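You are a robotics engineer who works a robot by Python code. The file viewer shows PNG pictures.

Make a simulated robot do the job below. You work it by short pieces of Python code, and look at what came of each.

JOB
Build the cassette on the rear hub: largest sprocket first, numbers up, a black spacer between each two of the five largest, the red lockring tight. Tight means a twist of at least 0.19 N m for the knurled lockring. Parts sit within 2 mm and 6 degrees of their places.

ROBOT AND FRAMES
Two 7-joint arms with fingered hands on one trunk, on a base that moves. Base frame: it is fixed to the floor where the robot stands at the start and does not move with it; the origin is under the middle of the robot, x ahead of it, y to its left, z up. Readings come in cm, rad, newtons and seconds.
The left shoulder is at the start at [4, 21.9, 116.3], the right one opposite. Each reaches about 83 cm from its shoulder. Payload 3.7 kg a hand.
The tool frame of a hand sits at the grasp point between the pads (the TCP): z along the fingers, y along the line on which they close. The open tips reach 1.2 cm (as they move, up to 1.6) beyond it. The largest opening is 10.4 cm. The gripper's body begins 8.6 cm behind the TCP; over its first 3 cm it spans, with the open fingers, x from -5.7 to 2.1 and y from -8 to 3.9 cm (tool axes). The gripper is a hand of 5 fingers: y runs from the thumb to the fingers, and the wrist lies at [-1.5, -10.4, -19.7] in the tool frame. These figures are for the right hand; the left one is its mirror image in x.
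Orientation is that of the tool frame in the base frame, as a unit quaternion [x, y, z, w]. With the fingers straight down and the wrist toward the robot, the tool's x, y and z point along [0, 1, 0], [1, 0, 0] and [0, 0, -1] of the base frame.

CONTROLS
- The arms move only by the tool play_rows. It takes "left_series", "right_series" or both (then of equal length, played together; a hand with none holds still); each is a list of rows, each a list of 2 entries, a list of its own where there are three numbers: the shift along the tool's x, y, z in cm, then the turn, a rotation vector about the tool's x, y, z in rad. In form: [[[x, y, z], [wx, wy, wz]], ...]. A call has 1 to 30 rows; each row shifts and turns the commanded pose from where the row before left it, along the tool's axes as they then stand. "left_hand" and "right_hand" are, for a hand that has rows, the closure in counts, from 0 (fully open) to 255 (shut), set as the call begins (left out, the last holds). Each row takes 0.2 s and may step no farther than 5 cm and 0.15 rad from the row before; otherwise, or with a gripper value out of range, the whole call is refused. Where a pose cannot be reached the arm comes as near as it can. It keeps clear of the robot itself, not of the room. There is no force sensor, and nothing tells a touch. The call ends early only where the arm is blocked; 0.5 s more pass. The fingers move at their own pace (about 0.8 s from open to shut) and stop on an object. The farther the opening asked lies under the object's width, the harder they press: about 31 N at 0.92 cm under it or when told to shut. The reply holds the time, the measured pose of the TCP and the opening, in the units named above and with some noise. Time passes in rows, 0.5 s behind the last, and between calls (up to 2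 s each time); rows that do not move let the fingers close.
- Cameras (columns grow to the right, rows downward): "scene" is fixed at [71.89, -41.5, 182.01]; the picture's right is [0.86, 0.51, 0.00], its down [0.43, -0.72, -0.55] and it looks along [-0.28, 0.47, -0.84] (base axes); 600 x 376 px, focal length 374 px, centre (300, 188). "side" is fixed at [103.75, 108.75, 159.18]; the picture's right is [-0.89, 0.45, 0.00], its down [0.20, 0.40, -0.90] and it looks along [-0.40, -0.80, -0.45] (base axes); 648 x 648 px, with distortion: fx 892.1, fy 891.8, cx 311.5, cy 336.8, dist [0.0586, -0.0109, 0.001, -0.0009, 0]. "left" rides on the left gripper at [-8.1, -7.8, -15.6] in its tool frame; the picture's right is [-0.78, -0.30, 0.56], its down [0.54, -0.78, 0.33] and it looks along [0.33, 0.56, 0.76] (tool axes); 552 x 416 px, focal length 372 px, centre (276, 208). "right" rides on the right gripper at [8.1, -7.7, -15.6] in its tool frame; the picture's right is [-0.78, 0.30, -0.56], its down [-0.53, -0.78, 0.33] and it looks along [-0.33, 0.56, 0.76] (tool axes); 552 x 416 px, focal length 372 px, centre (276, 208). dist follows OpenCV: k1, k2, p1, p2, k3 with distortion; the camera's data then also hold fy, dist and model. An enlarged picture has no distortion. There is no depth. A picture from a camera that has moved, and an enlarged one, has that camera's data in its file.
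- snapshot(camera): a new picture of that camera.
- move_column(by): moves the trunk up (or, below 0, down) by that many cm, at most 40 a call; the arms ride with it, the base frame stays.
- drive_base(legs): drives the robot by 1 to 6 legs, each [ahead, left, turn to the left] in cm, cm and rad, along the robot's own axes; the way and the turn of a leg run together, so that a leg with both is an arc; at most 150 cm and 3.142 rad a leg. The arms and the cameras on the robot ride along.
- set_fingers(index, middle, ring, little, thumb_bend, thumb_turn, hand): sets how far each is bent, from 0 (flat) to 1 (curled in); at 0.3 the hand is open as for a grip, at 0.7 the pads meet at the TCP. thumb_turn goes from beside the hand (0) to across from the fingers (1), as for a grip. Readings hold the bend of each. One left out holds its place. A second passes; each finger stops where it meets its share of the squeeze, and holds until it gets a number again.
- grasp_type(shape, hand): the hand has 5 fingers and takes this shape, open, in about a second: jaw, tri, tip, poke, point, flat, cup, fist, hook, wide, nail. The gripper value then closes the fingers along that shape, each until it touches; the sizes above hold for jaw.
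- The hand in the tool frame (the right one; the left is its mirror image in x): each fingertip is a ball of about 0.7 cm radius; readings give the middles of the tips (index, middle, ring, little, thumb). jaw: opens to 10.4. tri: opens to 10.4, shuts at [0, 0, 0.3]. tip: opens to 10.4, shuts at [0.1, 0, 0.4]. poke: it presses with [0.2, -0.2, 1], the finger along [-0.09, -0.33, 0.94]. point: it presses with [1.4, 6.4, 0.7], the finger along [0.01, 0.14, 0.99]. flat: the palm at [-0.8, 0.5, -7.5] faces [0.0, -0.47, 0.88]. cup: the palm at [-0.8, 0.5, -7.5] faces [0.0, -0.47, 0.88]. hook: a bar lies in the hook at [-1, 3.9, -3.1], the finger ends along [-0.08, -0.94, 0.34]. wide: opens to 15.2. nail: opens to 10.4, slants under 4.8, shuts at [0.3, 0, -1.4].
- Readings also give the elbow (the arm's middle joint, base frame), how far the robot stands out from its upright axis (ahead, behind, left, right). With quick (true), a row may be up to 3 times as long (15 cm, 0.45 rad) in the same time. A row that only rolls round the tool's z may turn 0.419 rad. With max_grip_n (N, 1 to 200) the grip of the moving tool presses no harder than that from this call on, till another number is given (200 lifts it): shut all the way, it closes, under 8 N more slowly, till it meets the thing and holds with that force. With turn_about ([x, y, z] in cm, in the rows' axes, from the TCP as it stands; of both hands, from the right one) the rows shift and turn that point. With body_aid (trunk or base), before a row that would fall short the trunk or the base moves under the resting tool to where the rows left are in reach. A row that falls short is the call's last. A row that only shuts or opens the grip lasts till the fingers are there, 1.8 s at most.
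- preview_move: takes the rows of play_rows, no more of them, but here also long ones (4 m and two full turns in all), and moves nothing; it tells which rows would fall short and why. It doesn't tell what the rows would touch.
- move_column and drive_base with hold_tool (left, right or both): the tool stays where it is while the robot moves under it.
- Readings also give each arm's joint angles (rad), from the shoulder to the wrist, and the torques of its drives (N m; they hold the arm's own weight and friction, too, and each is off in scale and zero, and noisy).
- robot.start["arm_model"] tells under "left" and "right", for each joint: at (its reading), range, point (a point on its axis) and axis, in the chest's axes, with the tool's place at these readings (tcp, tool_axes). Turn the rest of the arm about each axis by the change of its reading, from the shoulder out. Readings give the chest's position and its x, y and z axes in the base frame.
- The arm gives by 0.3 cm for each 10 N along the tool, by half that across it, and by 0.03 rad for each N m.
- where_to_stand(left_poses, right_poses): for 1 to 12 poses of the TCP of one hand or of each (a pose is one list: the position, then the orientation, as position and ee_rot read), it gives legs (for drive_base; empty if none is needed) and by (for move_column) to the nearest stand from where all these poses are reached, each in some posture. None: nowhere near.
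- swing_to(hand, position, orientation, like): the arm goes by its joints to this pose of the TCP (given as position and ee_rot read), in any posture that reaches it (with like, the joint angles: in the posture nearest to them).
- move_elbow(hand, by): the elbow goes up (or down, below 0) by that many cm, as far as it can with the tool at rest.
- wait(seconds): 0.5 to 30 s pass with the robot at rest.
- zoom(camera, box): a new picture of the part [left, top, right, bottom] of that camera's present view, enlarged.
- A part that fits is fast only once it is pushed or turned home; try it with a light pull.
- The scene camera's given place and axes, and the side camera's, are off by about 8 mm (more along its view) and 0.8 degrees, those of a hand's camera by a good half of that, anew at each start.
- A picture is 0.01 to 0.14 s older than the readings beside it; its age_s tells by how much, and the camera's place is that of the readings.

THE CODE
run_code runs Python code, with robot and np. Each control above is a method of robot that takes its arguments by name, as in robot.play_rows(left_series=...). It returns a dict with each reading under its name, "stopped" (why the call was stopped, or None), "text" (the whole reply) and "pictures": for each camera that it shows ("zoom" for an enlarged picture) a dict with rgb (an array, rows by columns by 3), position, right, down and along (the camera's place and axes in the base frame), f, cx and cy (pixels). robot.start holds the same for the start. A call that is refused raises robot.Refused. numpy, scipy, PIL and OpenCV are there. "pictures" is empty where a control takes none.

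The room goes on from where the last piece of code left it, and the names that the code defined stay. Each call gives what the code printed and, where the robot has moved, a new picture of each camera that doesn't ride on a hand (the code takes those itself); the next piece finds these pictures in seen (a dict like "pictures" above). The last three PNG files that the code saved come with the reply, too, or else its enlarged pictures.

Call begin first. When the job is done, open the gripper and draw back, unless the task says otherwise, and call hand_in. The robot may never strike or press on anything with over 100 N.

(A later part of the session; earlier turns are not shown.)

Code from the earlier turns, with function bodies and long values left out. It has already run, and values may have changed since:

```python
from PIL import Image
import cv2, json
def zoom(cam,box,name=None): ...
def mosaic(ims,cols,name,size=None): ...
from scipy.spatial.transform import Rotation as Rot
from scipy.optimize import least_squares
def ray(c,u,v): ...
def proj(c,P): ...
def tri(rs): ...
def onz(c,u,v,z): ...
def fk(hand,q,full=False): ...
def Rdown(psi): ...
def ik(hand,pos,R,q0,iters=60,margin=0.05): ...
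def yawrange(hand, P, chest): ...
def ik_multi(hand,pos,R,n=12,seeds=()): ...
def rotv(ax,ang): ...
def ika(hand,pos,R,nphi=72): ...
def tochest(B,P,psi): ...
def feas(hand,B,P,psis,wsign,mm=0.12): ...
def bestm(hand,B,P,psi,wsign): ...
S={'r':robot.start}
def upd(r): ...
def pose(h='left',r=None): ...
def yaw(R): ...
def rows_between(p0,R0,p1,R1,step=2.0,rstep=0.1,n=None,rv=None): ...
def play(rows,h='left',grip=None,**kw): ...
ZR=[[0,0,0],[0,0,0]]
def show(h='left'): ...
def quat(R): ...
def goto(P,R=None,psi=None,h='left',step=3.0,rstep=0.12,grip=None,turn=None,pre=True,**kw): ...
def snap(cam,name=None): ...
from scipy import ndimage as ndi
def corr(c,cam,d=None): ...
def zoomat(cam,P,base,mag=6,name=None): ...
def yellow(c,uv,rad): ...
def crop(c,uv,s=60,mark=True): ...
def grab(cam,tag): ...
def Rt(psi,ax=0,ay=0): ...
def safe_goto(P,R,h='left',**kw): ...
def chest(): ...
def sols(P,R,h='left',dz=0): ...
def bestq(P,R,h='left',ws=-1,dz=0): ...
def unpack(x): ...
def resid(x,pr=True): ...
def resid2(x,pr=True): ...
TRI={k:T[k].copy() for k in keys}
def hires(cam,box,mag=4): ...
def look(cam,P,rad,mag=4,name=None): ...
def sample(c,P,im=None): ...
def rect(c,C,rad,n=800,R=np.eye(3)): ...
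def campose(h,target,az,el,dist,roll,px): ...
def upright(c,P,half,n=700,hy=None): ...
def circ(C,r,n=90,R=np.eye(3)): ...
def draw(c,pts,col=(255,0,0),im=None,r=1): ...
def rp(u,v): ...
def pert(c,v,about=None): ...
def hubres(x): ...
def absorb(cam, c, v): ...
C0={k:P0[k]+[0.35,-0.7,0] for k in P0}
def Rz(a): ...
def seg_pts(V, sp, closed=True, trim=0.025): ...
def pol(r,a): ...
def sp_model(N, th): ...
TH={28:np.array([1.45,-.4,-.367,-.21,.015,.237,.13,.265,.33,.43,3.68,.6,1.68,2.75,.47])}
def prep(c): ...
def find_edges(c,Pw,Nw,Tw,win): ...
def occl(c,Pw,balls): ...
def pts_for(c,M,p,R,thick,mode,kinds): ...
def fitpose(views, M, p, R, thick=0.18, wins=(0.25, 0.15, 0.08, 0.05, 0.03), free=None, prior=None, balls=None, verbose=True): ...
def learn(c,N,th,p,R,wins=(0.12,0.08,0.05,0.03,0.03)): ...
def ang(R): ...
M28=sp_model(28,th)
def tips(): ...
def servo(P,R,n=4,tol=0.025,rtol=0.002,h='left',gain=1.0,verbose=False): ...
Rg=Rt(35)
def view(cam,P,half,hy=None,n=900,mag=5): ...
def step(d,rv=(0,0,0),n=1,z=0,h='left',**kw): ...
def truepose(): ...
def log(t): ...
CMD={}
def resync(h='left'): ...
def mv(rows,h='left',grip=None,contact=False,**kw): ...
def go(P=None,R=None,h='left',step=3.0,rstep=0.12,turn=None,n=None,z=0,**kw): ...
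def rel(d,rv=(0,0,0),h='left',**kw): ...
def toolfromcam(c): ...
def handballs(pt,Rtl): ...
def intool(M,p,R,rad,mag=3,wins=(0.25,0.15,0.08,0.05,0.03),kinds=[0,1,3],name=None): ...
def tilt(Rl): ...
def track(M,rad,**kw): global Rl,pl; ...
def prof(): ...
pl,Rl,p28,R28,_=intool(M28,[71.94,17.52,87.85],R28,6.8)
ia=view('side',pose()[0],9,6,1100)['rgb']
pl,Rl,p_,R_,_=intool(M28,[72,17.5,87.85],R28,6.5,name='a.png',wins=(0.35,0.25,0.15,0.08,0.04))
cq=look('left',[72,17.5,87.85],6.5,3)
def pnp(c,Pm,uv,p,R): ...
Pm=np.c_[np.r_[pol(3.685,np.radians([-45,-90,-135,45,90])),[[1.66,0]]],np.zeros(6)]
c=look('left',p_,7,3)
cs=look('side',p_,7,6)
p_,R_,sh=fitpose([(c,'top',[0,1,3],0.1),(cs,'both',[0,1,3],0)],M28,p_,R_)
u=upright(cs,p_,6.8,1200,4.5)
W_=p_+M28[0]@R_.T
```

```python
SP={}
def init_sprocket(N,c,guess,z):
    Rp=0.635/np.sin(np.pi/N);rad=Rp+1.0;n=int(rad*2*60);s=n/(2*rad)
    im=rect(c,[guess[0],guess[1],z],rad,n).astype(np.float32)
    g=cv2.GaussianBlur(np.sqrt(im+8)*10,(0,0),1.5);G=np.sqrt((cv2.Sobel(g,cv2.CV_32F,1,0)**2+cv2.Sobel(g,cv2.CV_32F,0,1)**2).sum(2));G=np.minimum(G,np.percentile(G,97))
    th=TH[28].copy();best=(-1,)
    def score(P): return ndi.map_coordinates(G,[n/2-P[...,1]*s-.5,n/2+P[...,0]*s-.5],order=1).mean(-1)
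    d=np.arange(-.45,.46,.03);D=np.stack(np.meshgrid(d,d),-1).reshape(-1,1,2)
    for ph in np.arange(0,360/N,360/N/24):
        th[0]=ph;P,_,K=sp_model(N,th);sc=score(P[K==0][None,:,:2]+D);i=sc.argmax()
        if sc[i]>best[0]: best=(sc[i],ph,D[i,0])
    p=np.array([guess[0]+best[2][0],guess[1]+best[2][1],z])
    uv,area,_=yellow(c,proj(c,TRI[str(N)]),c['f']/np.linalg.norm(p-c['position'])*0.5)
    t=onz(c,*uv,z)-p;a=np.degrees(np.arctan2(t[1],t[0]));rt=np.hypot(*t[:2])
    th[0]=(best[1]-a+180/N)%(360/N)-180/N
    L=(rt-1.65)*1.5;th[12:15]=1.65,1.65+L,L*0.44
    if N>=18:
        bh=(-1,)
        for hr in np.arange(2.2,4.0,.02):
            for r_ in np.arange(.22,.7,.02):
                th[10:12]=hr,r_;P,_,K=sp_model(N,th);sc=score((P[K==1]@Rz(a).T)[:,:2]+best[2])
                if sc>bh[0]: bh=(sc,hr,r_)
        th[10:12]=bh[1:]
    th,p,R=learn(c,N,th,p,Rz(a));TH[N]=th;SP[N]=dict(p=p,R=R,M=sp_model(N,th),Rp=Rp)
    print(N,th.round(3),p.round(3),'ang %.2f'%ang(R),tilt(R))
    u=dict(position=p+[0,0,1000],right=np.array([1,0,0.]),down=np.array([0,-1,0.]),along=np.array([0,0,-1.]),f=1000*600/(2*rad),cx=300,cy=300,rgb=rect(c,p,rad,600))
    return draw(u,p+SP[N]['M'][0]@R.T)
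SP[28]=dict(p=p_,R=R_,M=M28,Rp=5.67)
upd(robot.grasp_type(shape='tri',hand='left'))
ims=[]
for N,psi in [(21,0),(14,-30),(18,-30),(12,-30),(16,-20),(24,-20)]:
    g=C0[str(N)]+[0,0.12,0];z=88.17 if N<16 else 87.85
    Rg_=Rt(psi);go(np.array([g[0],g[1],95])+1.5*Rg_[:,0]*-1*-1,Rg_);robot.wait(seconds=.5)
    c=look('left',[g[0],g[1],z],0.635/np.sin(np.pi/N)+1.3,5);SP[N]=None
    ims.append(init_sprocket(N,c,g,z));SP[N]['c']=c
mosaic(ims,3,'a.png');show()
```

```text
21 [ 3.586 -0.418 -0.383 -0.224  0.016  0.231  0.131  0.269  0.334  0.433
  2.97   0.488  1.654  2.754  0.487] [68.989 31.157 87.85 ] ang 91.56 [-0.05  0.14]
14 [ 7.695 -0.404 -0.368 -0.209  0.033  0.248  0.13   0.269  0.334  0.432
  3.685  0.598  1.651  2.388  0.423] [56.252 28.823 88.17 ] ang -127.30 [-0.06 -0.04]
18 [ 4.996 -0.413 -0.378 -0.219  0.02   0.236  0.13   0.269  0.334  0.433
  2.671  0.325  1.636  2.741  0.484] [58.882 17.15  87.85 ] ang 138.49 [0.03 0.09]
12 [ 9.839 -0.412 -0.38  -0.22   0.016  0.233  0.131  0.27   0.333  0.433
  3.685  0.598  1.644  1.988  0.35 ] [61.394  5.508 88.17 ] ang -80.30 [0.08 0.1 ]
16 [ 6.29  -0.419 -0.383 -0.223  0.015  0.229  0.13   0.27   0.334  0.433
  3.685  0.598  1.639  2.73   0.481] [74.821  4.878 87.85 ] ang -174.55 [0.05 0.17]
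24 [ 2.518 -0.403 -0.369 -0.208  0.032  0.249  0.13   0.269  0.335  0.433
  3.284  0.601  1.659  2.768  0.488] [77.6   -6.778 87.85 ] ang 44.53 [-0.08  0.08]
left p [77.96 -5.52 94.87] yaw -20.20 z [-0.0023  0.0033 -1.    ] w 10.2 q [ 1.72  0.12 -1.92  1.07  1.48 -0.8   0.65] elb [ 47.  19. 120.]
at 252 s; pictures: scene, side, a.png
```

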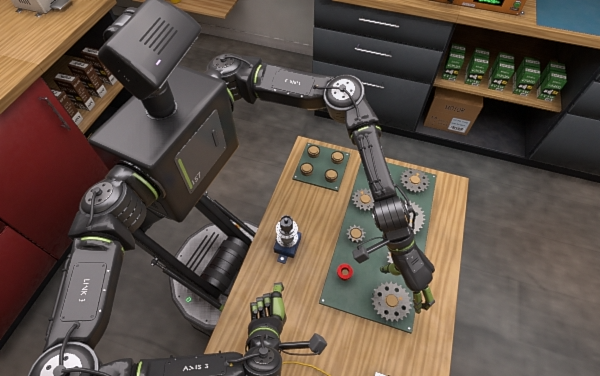

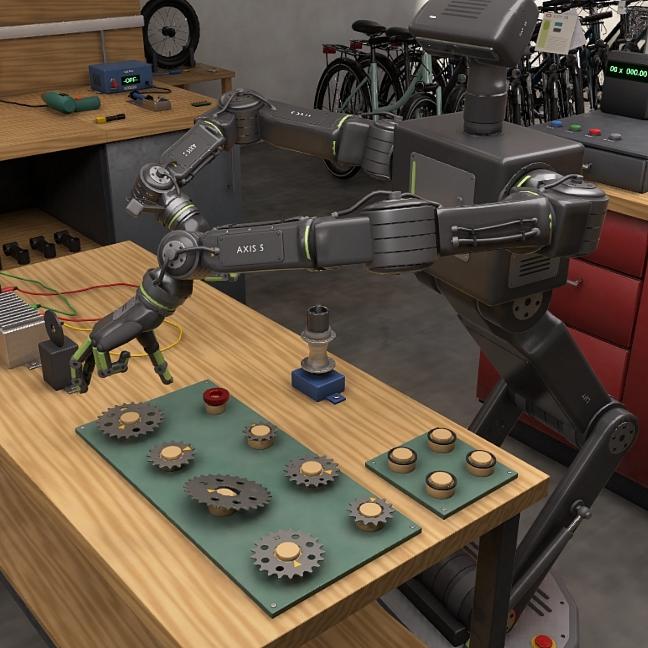

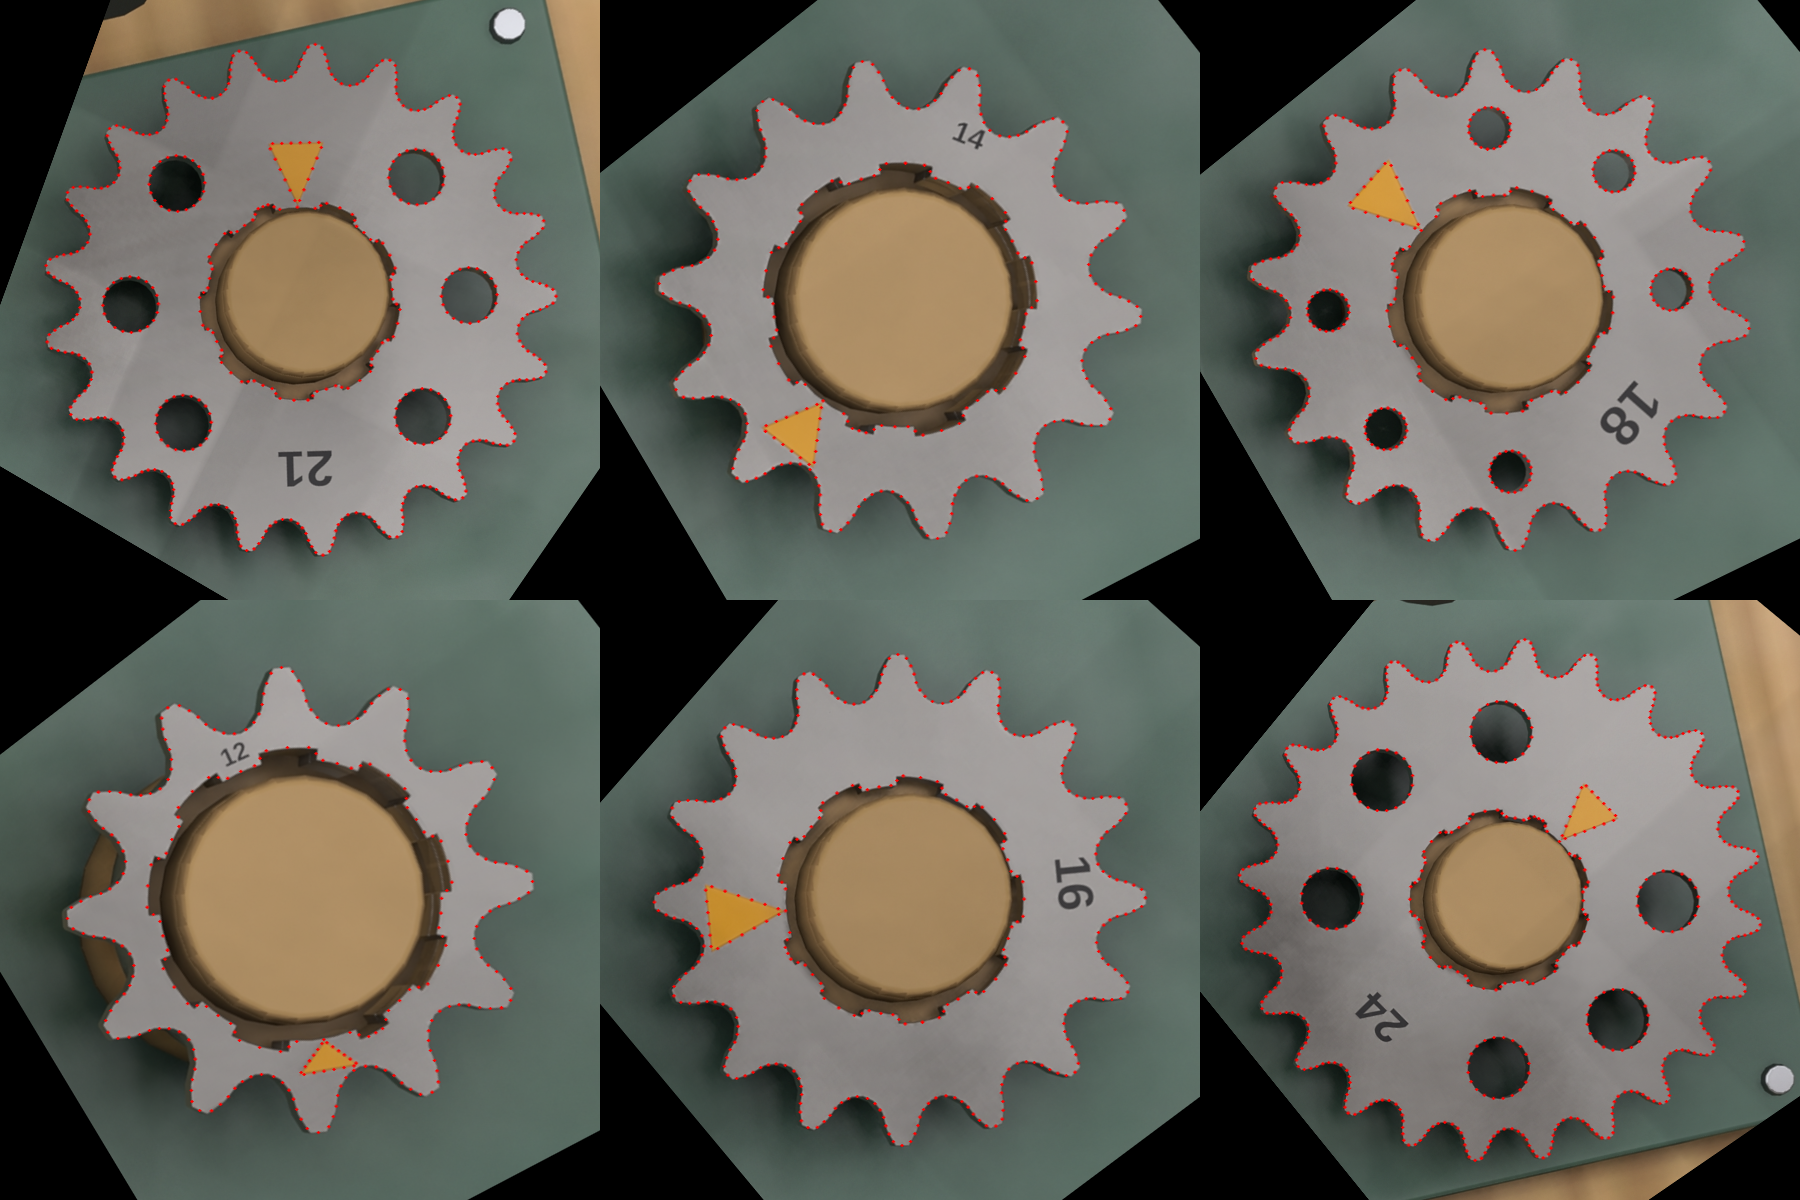

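```python
def prof(scale=70,zr=(-5,2.0),yr=8.5):
    pt,Rtl=pose();c=look('side',pt+[0,0,1.5],yr+.5,6)
    w=int(2*yr*scale);h=int((zr[1]-zr[0])*scale)
    X,Y=np.meshgrid((np.arange(w)+.5-w/2)/scale,(np.arange(h)+.5)/scale+zr[0])
    im=sample(c,pt-X[...,None]*Rtl[:,1]+Y[...,None]*Rtl[:,2]).copy()
    im=(255*(im/255.)**0.7).astype(np.uint8);return im
def st(t=''):
    r=S['r'];print(t,'w',r['left_width'],'p',r['left_position'],'tips',[tips()[i].tolist() for i in(0,1,2,4)],'bend',r['left_bend'])
s=SP[24];upd(robot.grasp_type(shape='wide',hand='left'))
Rg=Rt(-16);Pg=np.array([s['p'][0],s['p'][1],87.35])-0.55*Rg[:,0]
go(Pg+[0,0,3],Rg,grip=60);go(Pg+[0,0,1],Rg);go(Pg,Rg,step=0.5);st('open')
pl,Rl,_,_,_=intool(s['M'],s['p'],s['R'],5.8);print(pl)
ims=[prof()]
for F in[5,15]:
    mv([ZR]*3,grip=255,contact=True,max_grip_n=F);upd(robot.wait(seconds=1));st(F);track(s['M'],5.8);print(S['r']['left_joint torques']);ims.append(prof())
mosaic(ims,1,'a.png')
```

```text
open w 11.66 p [77.44, -7.39, 87.29] tips [[-0.58, 6.52, -0.05], [1.09, 6.57, 0.01], [2.74, 6.65, -0.29], [-0.03, -6.65, -0.2]] bend [0.27, 0.27, 0.26, 0.24, 0.11, 0.97]
fit n [338] med mm [0.041] shifts [[-0.0, -0.0, 0.0]]
[ 0.46642126 -0.17477792 -0.40762176]
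5 w 9.4 p [77.57, -7.36, 87.36] tips [[-0.6, 5.61, 0.4], [1.1, 5.3, 0.36], [2.8, 4.98, 0.01], [-0.08, -5.7, 0.15]] bend [0.33, 0.34, 0.37, 0.29, 0.33, 0.97]
fit n [285] med mm [0.041] shifts [[0.0, 0.0, -0.0]]
in tool [ 0.488 -0.107 -0.505] tilt [-0.31 -1.2 ] world [77.623 -6.751 87.704] ang 44.83 wtilt [-0.93  0.04] w 9.4
[19.38, 0.6, 3.54, -1.59, -0.57, 0.37, 0.05]
15 w 9.56 p [77.47, -7.35, 87.42] tips [[-0.57, 5.44, 0.43], [1.13, 5.27, 0.36], [2.73, 4.86, 0.05], [0.0, -5.66, 0.26]] bend [0.32, 0.36, 0.38, 0.29, 0.22, 0.98]
fit n [277] med mm [0.04] shifts [[0.0, 0.0, 0.0]]
in tool [ 0.492 -0.143 -0.456] tilt [-1.68 -2.14] world [77.522 -6.782 87.998] ang 45.26 wtilt [-2.2  -0.79] w 9.56
[17.81, 0.76, 2.92, -1.48, -0.3, 0.05, -0.02]
at 260 s; pictures: scene, side, a.png
```

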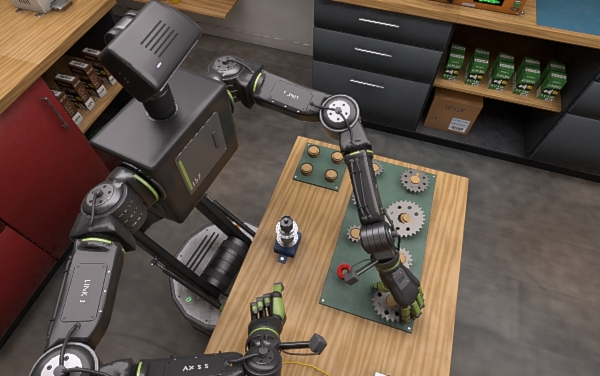

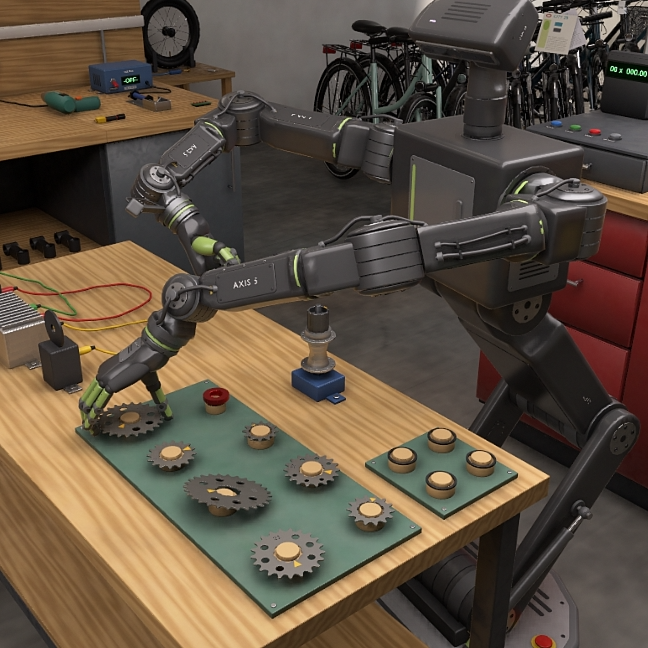

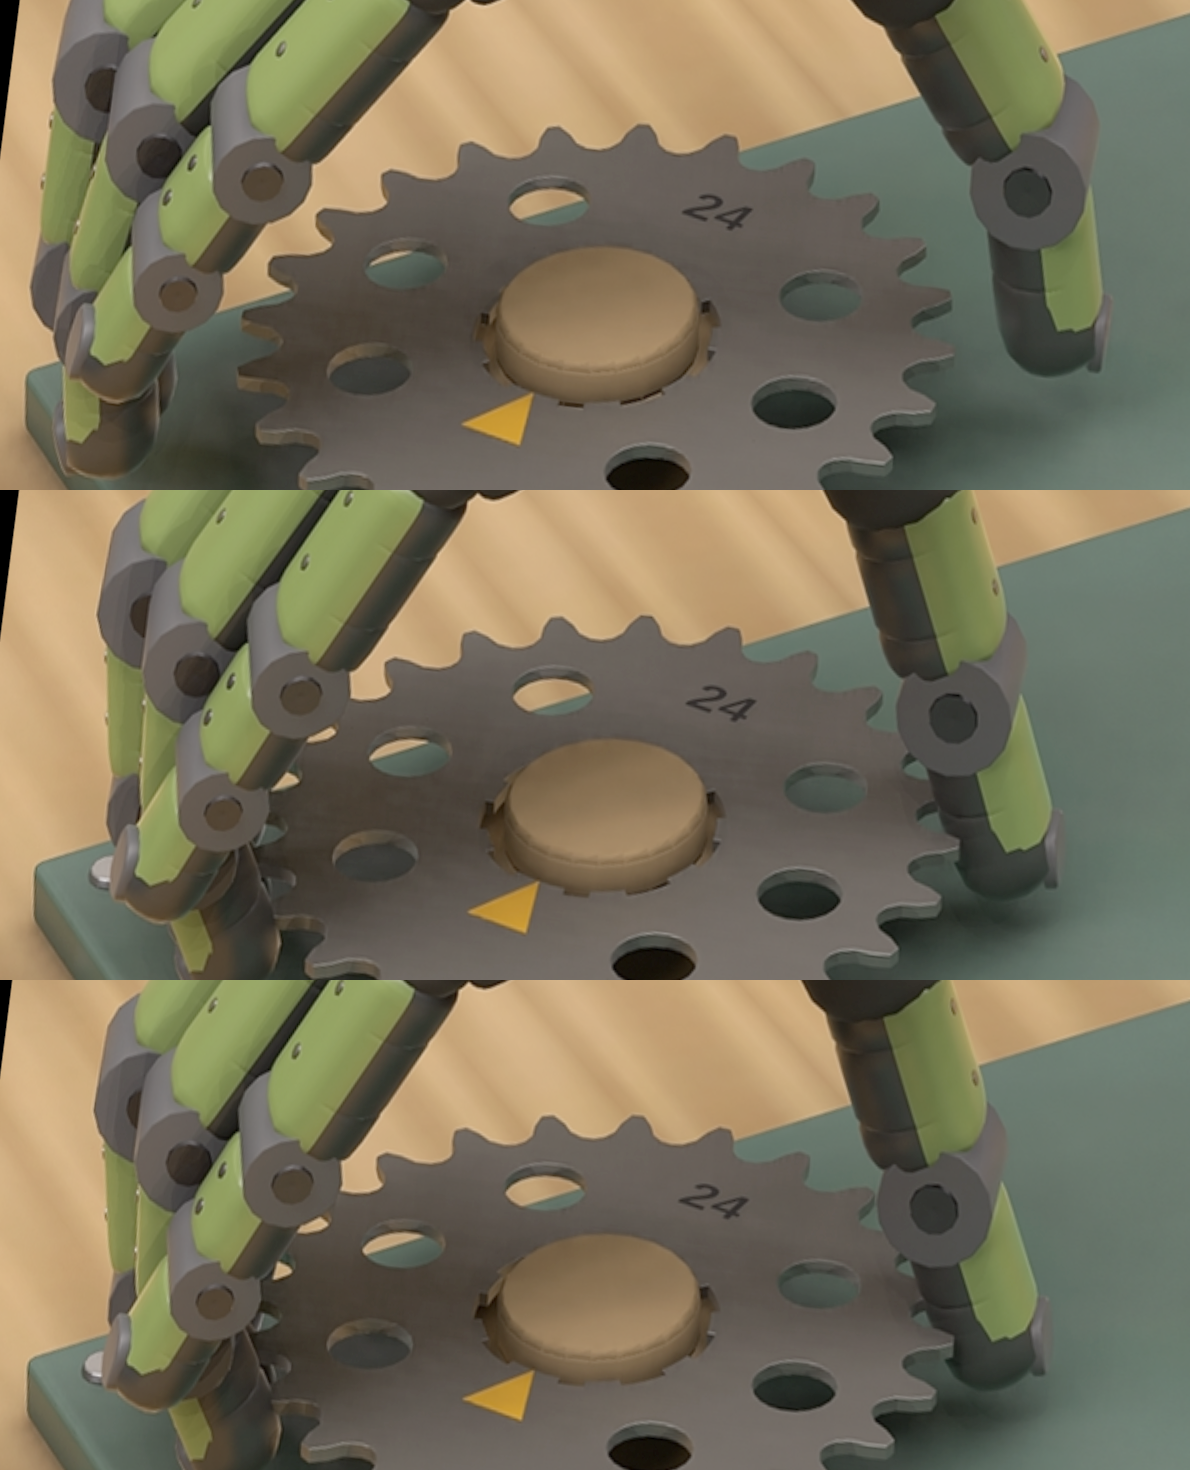

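```python
mv([ZR]*2,grip=108,contact=True,max_grip_n=15);st('108');track(s['M'],5.8)
def sidefit(s,p,R,**kw):
    cs=look('side',p,s['Rp']+1,6);pt,Rtl=pose()
    p2,R2,_=fitpose([(cs,'both',[0,1,3],0)],s['M'],p,R,balls=handballs(pt,Rtl),**kw);return p2,R2
ims=[]
for i in range(2):
    rel([0,0,0.2],step=0.1,contact=True);st('up');p_,R_,c=track(s['M'],5.8)
ims.append(prof())
upd(robot.wait(seconds=3));st('wait');p_,R_,c=track(s['M'],5.8);ims.append(prof())
mosaic(ims,1,'a.png')
```

```text
108 w 9.56 p [77.59, -7.4, 87.48] tips [[-0.57, 5.44, 0.43], [1.13, 5.27, 0.36], [2.73, 4.86, 0.05], [0.0, -5.66, 0.26]] bend [0.32, 0.36, 0.38, 0.29, 0.2, 0.98]
fit n [280] med mm [0.038] shifts [[0.0, -0.0, -0.0]]
in tool [ 0.527 -0.169 -0.407] tilt [-2.21 -2.21] world [77.512 -6.767 87.975] ang 44.94 wtilt [-2.41 -1.24] w 9.56
up w 9.53 p [77.39, -7.29, 87.69] tips [[-0.57, 5.44, 0.43], [1.18, 5.15, 0.36], [2.78, 4.91, 0.09], [-0.07, -5.59, 0.26]] bend [0.33, 0.36, 0.38, 0.29, 0.32, 0.98]
fit n [282] med mm [0.035] shifts [[0.0, 0.0, -0.0]]
in tool [ 0.526 -0.188 -0.33 ] tilt [-2.59 -2.82] world [77.443 -6.586 87.966] ang 45.26 wtilt [-3.12 -1.58] w 9.53
up w 8.7 p [77.46, -7.55, 88.14] tips [[-0.61, 4.56, 0.61], [1.08, 4.53, 0.47], [2.72, 4.41, -0.01], [0.01, -3.27, 0.64]] bend [0.39, 0.41, 0.42, 0.3, 0.37, 1.0]
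fit n [153] med mm [0.05] shifts [[0.0, 0.0, 0.0]]
in tool [ 0.616 -0.605  0.264] tilt [ -3.12 -14.54] world [77.247 -6.663 87.884] ang 45.77 wtilt [-14.67   1.21] w 8.7
wait w 8.79 p [77.38, -7.19, 87.74] tips [[-0.56, 5.07, 0.38], [1.14, 5.0, 0.28], [2.7, 5.05, 0.03], [0.04, -5.15, 0.3]] bend [0.36, 0.37, 0.36, 0.37, 0.36, 0.98]
fit n [293] med mm [0.036] shifts [[0.0, -0.0, -0.0]]
in tool [ 0.43  -0.871 -0.206] tilt [ -4.64 -19.34] world [76.903 -6.705 87.889] ang 46.67 wtilt [-19.58   1.01] w 8.79
at 265 s; pictures: scene, side, a.png
```

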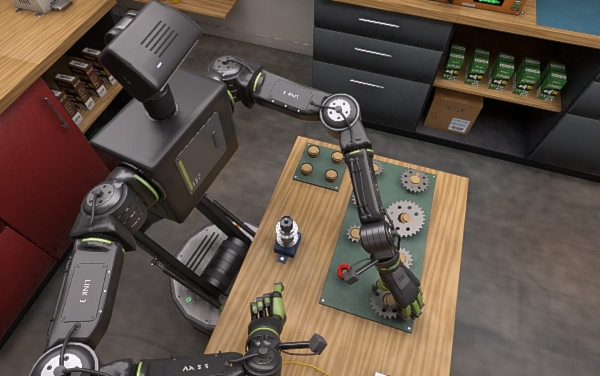

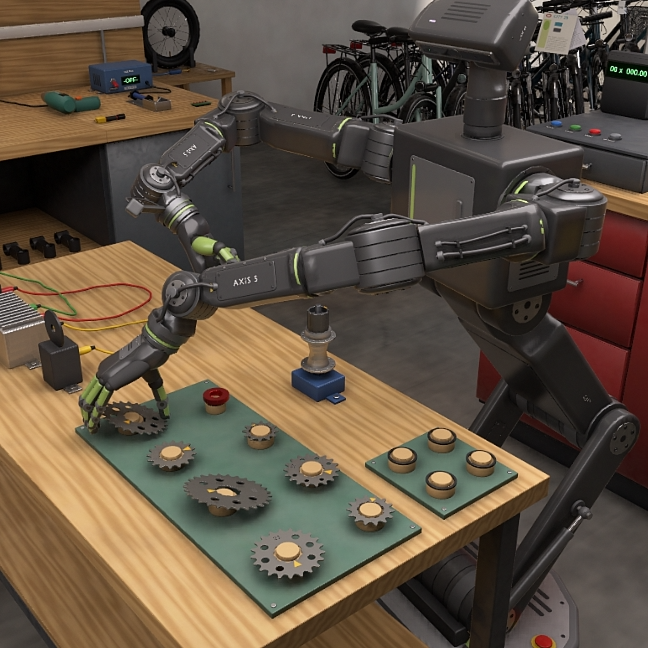

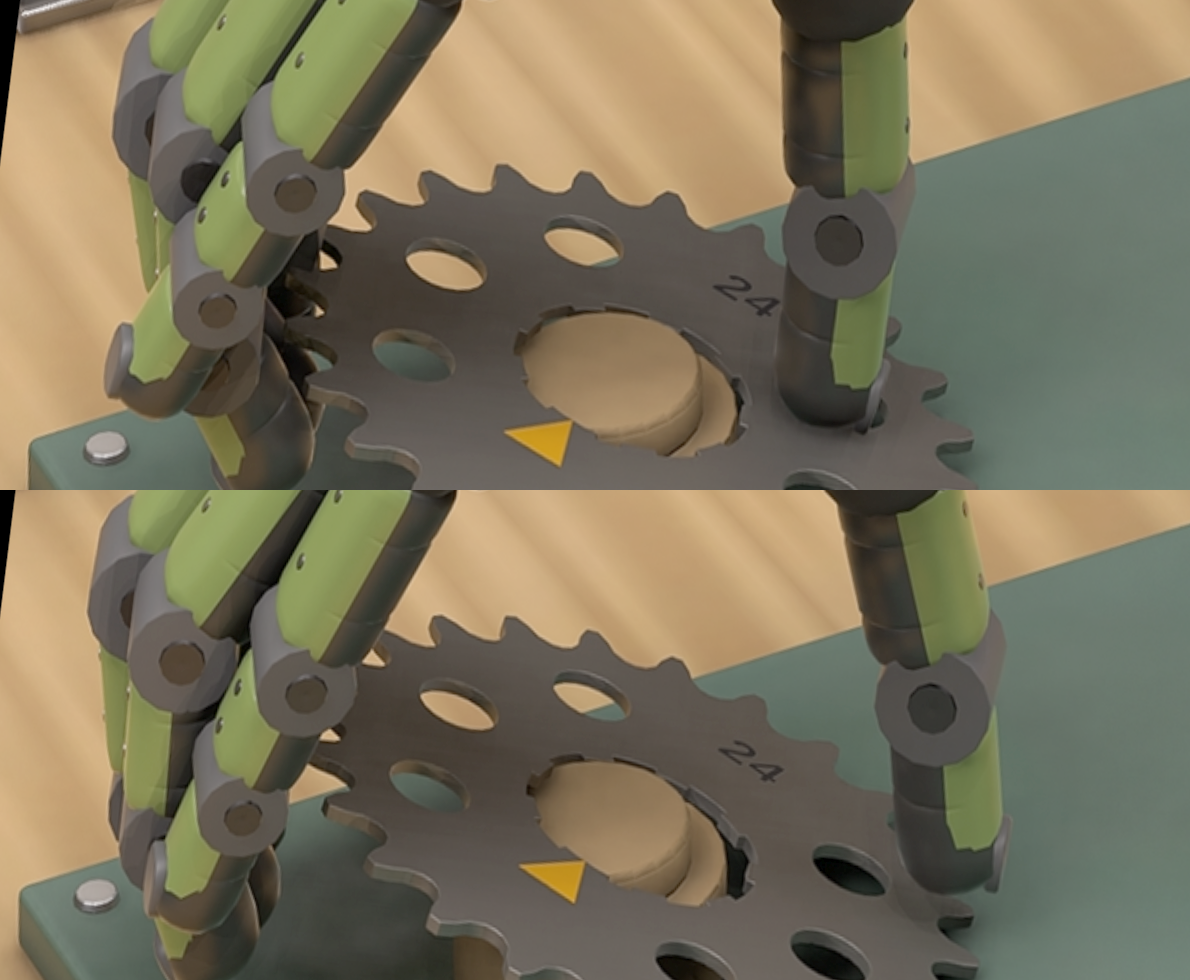

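```python
mv([ZR]*2,grip=85,contact=True);mv([ZR]*2,grip=50,contact=True);p_,R_,c=track(s['M'],5.8)
rel([0,0,7],step=1);robot.wait(seconds=.5)
c=look('left',p_,6.2,4);cs=look('side',p_,6,6)
p_,R_,sh=fitpose([(c,'top',[0,1,3],0.1),(cs,'both',[0,1,3],0)],s['M'],p_,R_);print(p_,tilt(R_),ang(R_));s['p'],s['R']=p_,R_
u=upright(cs,p_,6.2,1000,4.2);Image.fromarray(draw(u,p_+s['M'][0]@R_.T)).save('b.png')
go([62,4,108],Rt(-60));
print(bestq([48,2,110],Rt(-203)))
rows=rows_between(*CMD['left'][:2],np.array([47,1,110.]),Rt(-203),3,0.12);print(robot.preview_move(left_series=rows)['text'])
```

```text
fit n [332] med mm [0.03] shifts [[0.0, 0.0, 0.0]]
in tool [ 0.428 -0.87  -0.206] tilt [ -4.66 -19.23] world [76.903 -6.708 87.889] ang 46.67 wtilt [-19.48   0.96] w 12.36
fit n [498, 629] med mm [0.029, 0.072] shifts [[0.077, 0.046, -0.133], [-0.0, -0.0, 0.0]]
[76.77771016 -6.81545251 88.02010827] [-19.44   0.85] 46.74051316358013
(array([ 2.27341643,  0.17359806, -2.07463673,  1.54185631,  2.66245327,
       -1.84902513, -2.52808495]), array([ 40.56412529,  20.05042523, 135.85091118]), np.float64(0.158104870132316))
every row is in reach
left fingertips at the last pose, as now bent (base frame): [[41.0, 4.3, 110.4], [40.3, 2.8, 110.2], [39.6, 1.2, 110.6], [39.3, -0.3, 112.6], [53.3, -1.6, 110.5]]
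at 273 s; pictures: scene, side, b.png
```

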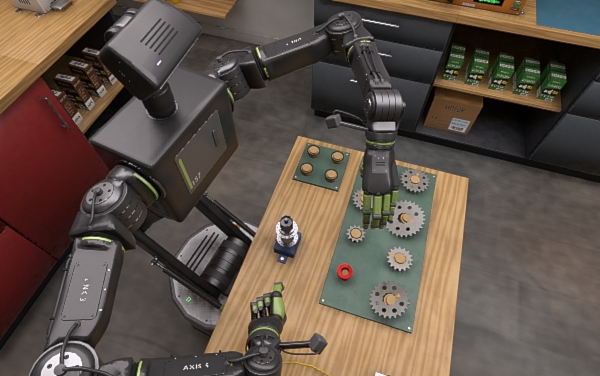

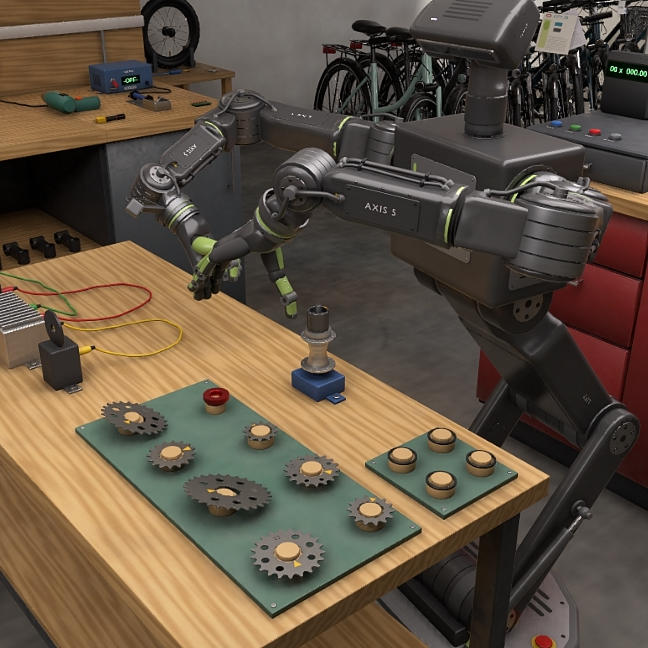

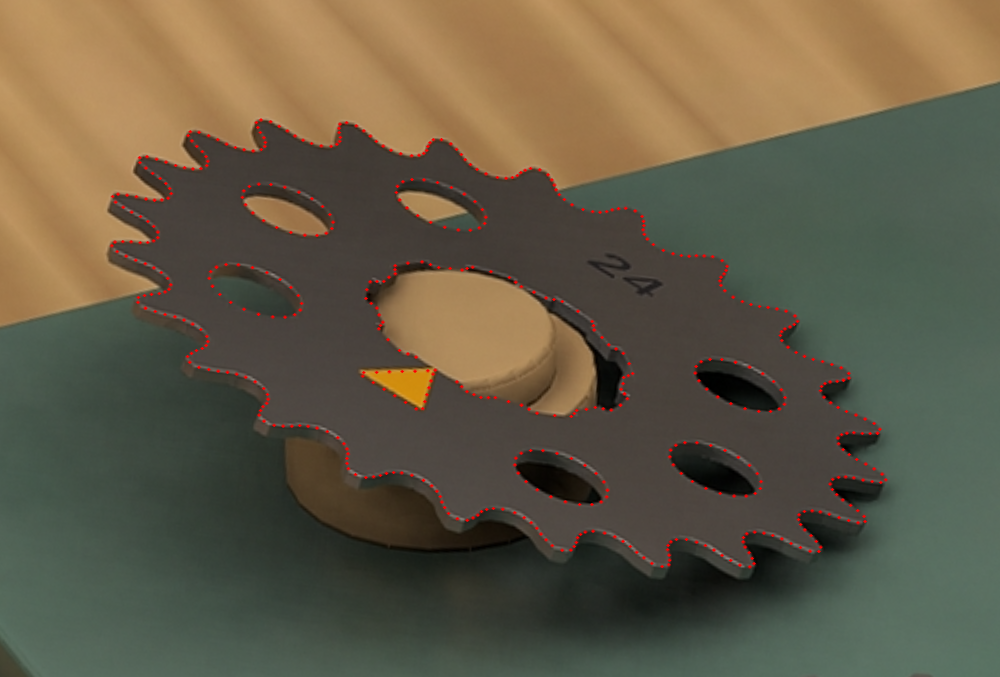

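```python
go([47,1,110.],Rt(-203));show()
def prof2(label,scale=36,zr=(-9,2.0),yr=10.5,x=-0.3):
    pt,Rtl=pose();c=look('side',pt+[0,0,3.5],yr+.5,3.2)
    w=int(2*yr*scale);h=int((zr[1]-zr[0])*scale)
    X,Y=np.meshgrid((np.arange(w)+.5-w/2)/scale,(np.arange(h)+.5)/scale+zr[0])
    im=sample(c,pt+x*Rtl[:,0]+X[...,None]*Rtl[:,1]+Y[...,None]*Rtl[:,2]).copy()
    im=(255*(im/255.)**0.6).astype(np.uint8)
    t=tips();cv2.putText(im,'%s w%.1f I(%.1f,%.1f) M(%.1f,%.1f) T(%.1f,%.1f)'%(label,S['r']['left_width'],*t[0,1:],*t[1,1:],*t[4,1:]),(4,h-8),0,0.6,(255,255,0),2)
    return im
ims=[]
upd(robot.grasp_type(shape='wide',hand='left'))
for g in [0,30,50,60,70,80,95,110]:
    mv([ZR]*3,grip=g,max_grip_n=200);ims.append(prof2('wide%d'%g))
mosaic(ims,2,'a.png')
ims=[]
upd(robot.grasp_type(shape='tri',hand='left'))
for g in [0,45,80,110,140,160,200,255]:
    mv([ZR]*3,grip=g);ims.append(prof2('tri%d'%g))
mosaic(ims,2,'b.png')
```

```text
left p [ 46.97   0.94 109.96] yaw 156.84 z [ 0.0011 -0.0017 -1.    ] w 12.31 q [ 1.98  0.25 -1.65  1.57  2.48 -2.01 -2.19] elb [ 44.  23. 129.]
at 300 s; pictures: scene, side, a.png, b.png
```

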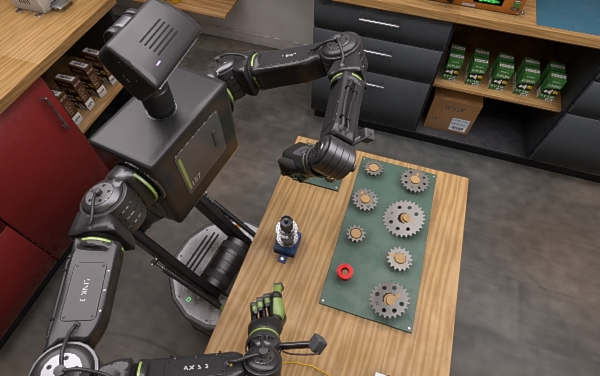

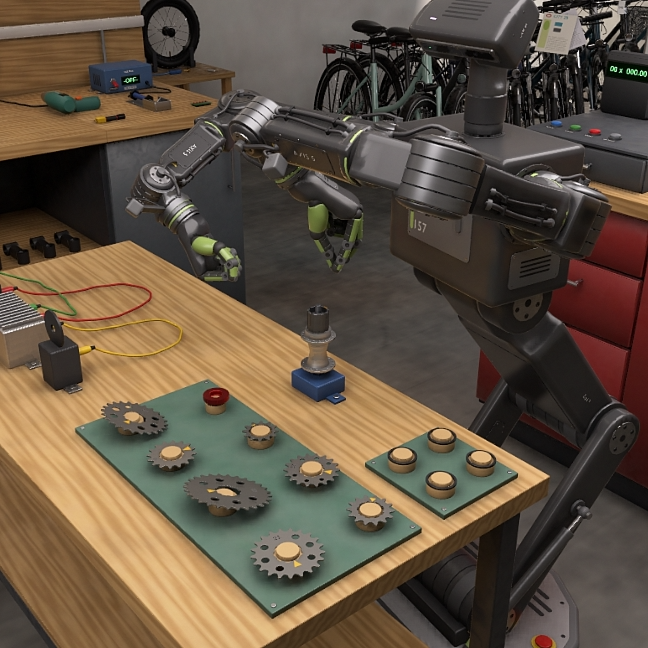

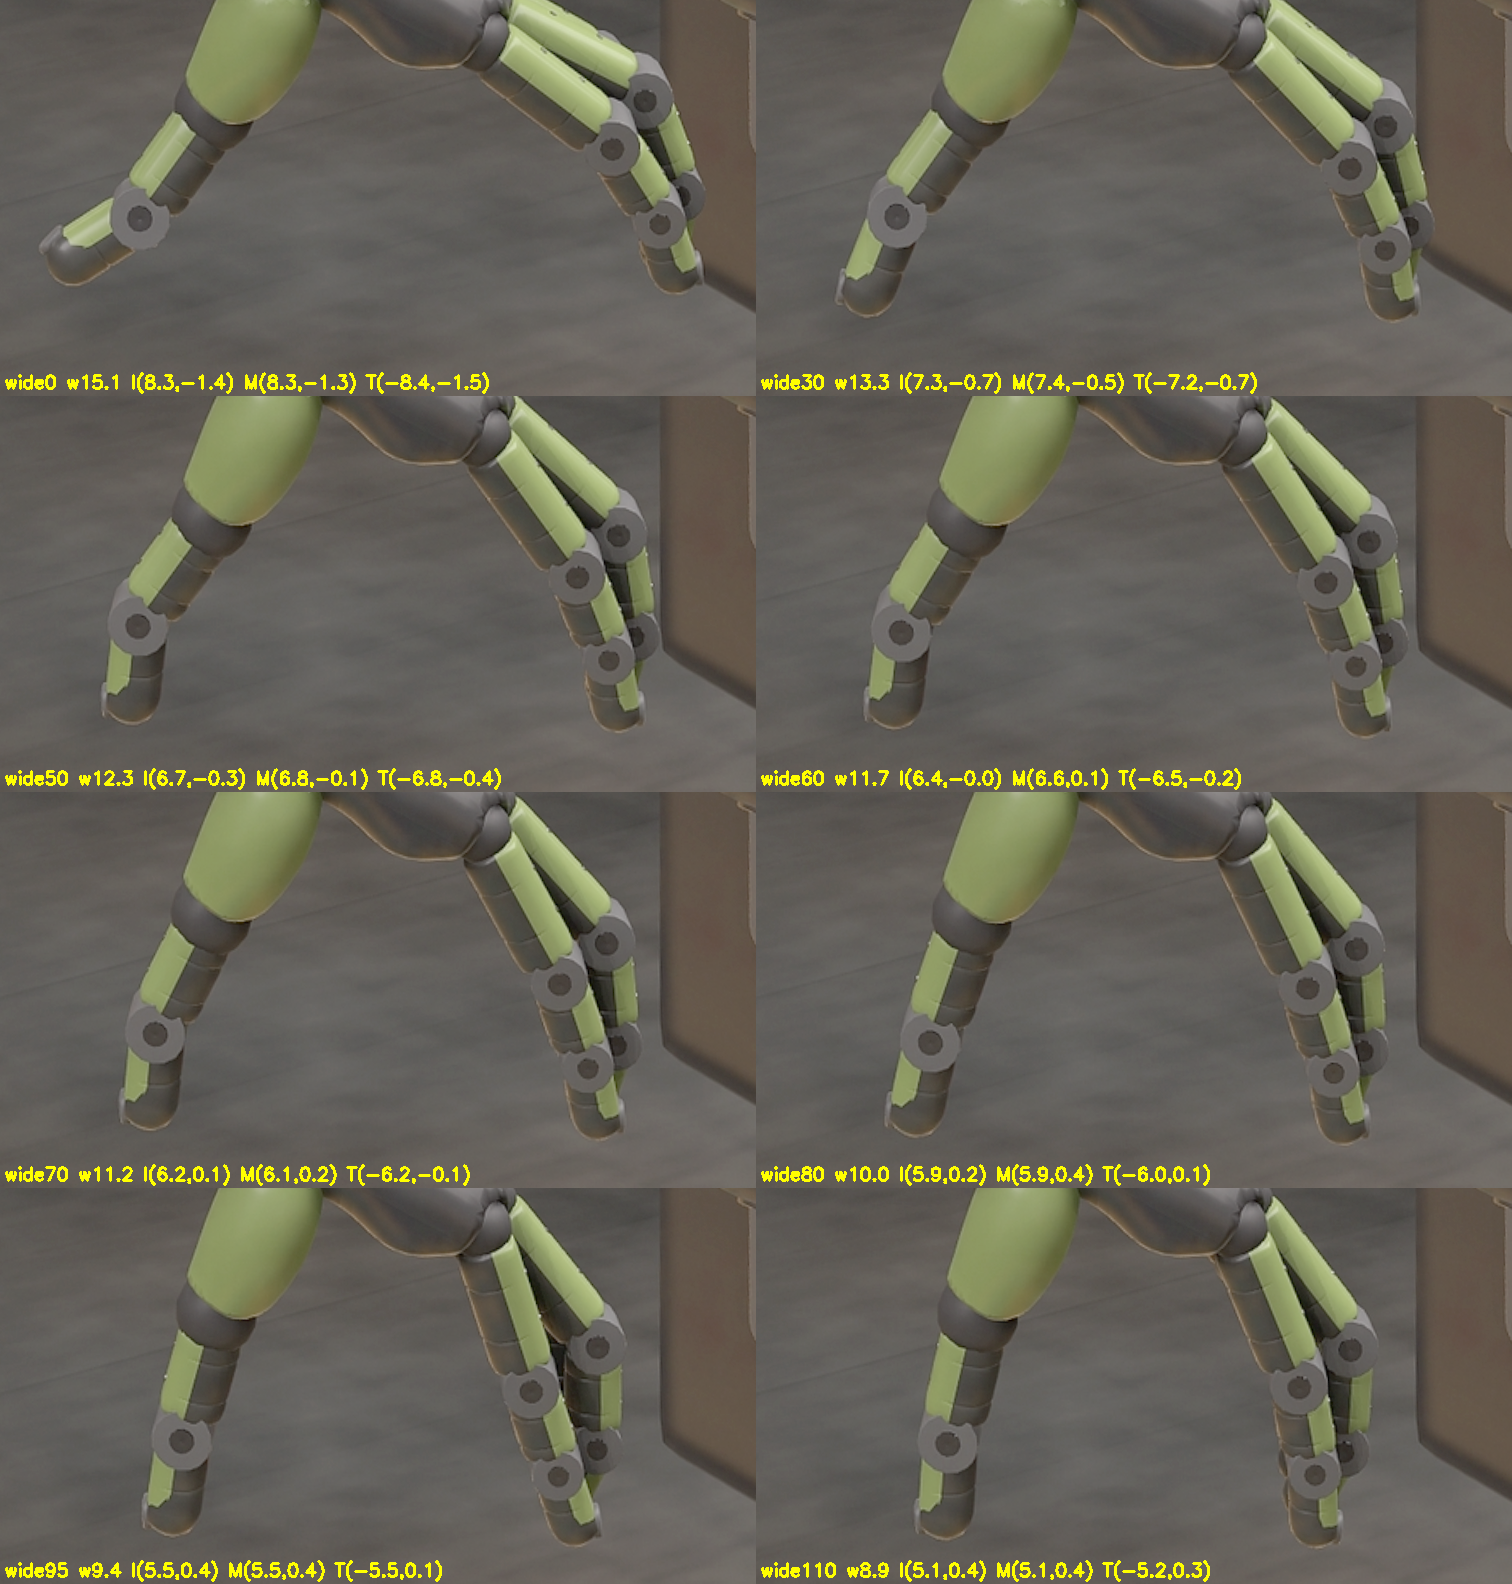

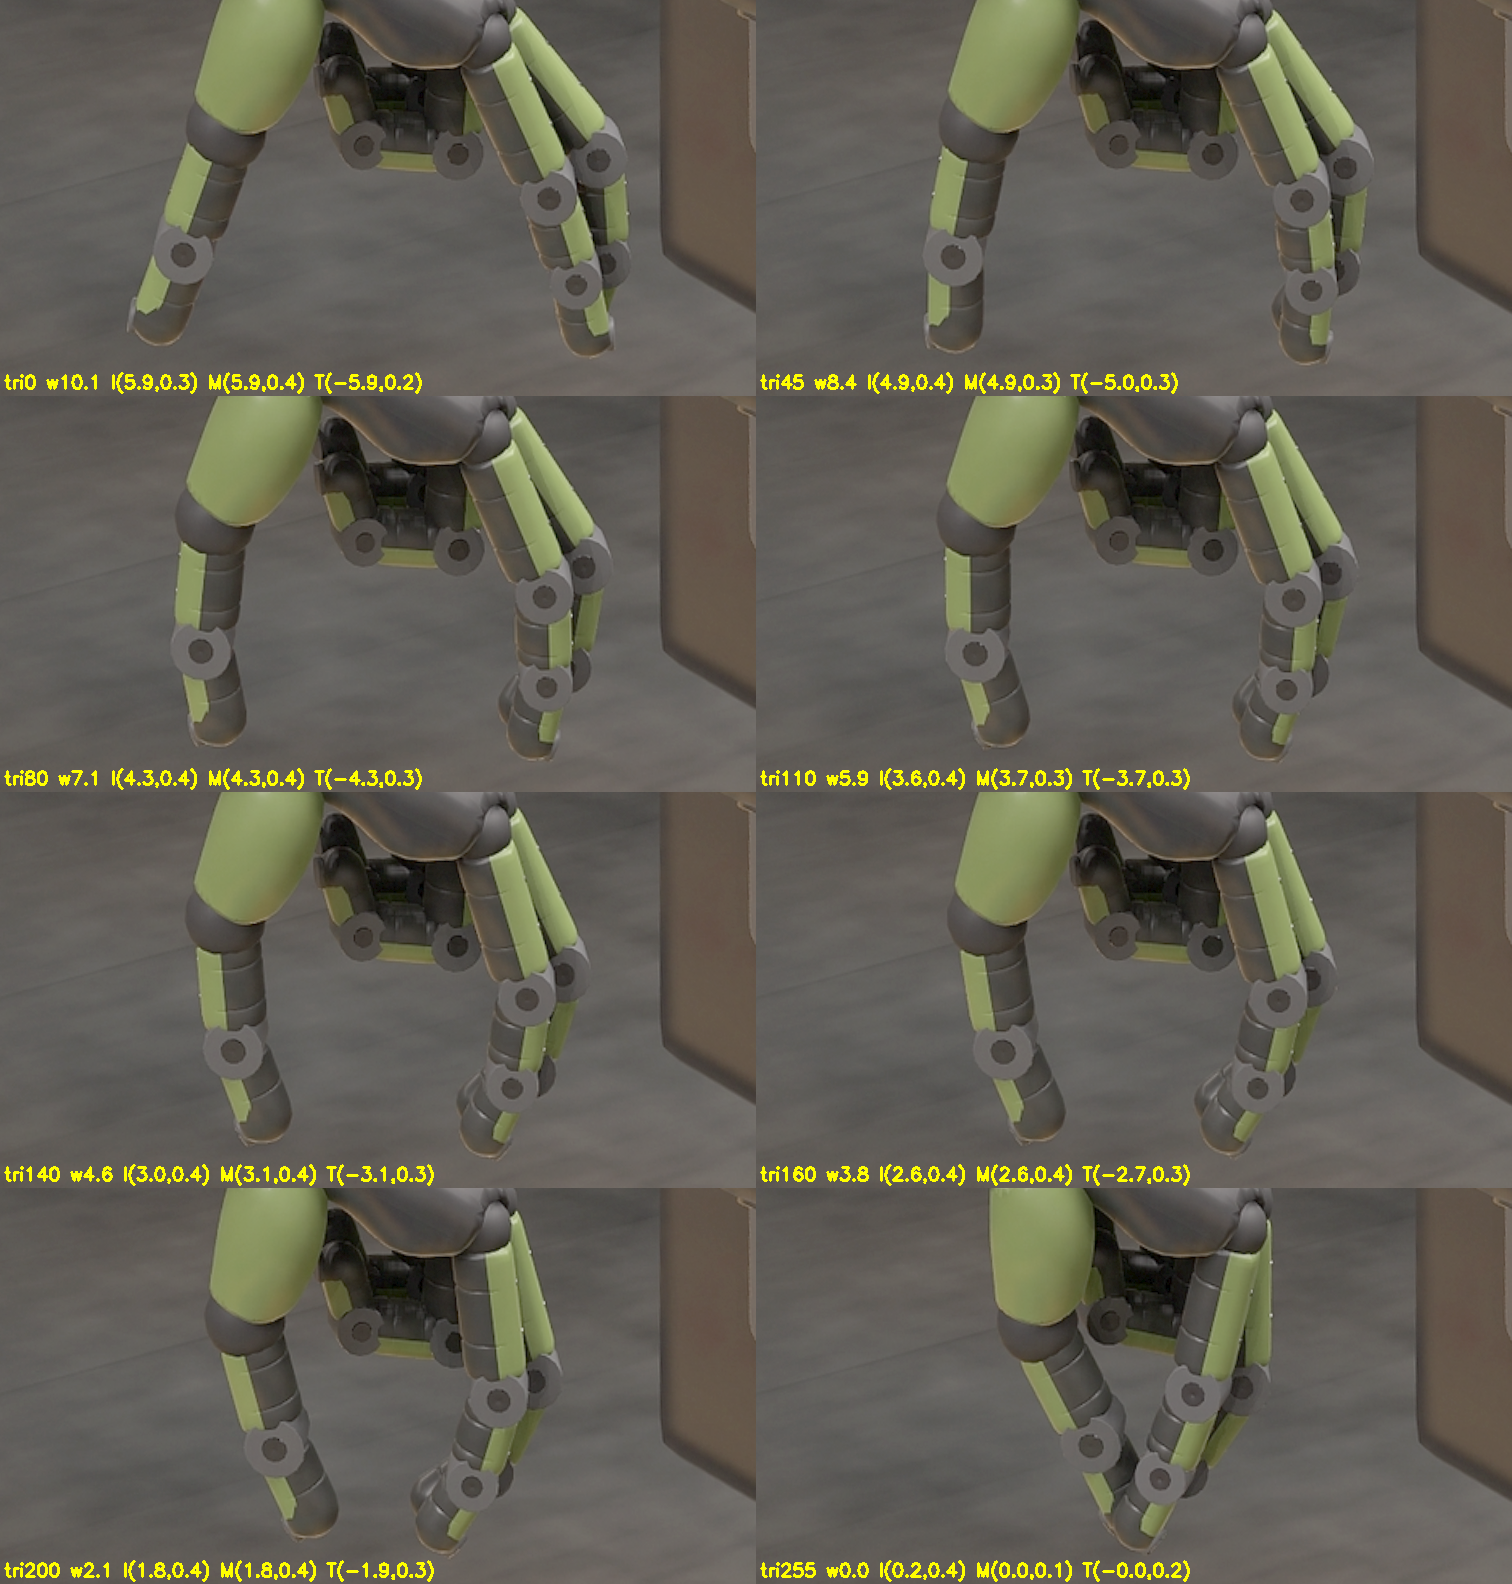

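```python
go([58,15,110],Rt(-100),grip=0);go([66,28,100],Rt(-27));show()
s=SP[21];Rg=Rt(-27);Pg=np.array([s['p'][0],s['p'][1],87.55])
go(Pg+[0,0,3],Rg);go(Pg+[0,0,1],Rg);go(Pg,Rg,step=0.5);st('open')
pl,Rl,_,_,_=intool(s['M'],s['p'],s['R'],5.2);print(pl)
def edges_z(Rp):
    # tool z of the top face at the finger side and at the thumb side
    n=Rl[:,2];f=lambda y:pl[2]-n[1]*y/n[2]
    print('   rim z: fingers %.2f thumb %.2f | tips z I %.2f M %.2f T %.2f'%(f(Rp),f(-Rp),*tips()[[0,1,4],2]))
mv([ZR]*2,grip=30,contact=True);mv([ZR]*3,grip=255,contact=True,max_grip_n=7);st(7);track(s['M'],5.2);edges_z(s['Rp'])
ims=[prof(zr=(-4,2),yr=7)]
mosaic(ims,1,'a.png')
```

```text
left p [ 66.    28.19 100.31] yaw -27.07 z [ 8.0e-04 -8.9e-03 -1.0e+00] w 9.7 q [ 2.08  1.06 -2.17  1.58  1.92 -0.79 -0.17] elb [ 29.  43. 124.]
open w 9.7 p [68.98, 31.17, 87.47] tips [[-0.9, 5.89, 0.29], [0.84, 5.94, 0.38], [2.52, -0.76, -5.62], [0.03, -5.84, 0.15]] bend [0.3, 0.3, 0.95, 0.96, 0.34, 0.98]
fit n [340] med mm [0.028] shifts [[-0.0, -0.0, 0.0]]
[ 0.06158892 -0.1332261  -0.31210505]
7 w 8.08 p [68.98, 31.17, 87.48] tips [[-0.85, 4.95, 0.38], [0.92, 4.73, 0.43], [2.5, -0.66, -6.26], [0.02, -4.78, 0.31]] bend [0.38, 0.38, 1.0, 1.0, 0.4, 0.99]
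fit n [310] med mm [0.031] shifts [[0.0, 0.0, -0.0]]
in tool [ 0.074  0.036 -0.422] tilt [-2.72 -1.98] world [69.106 31.152 87.941] ang 91.55 wtilt [-2.82 -1.66] w 8.08
   rim z: fingers -0.57 thumb -0.27 | tips z I 0.38 M 0.43 T 0.31
at 314 s; pictures: scene, side, a.png
```

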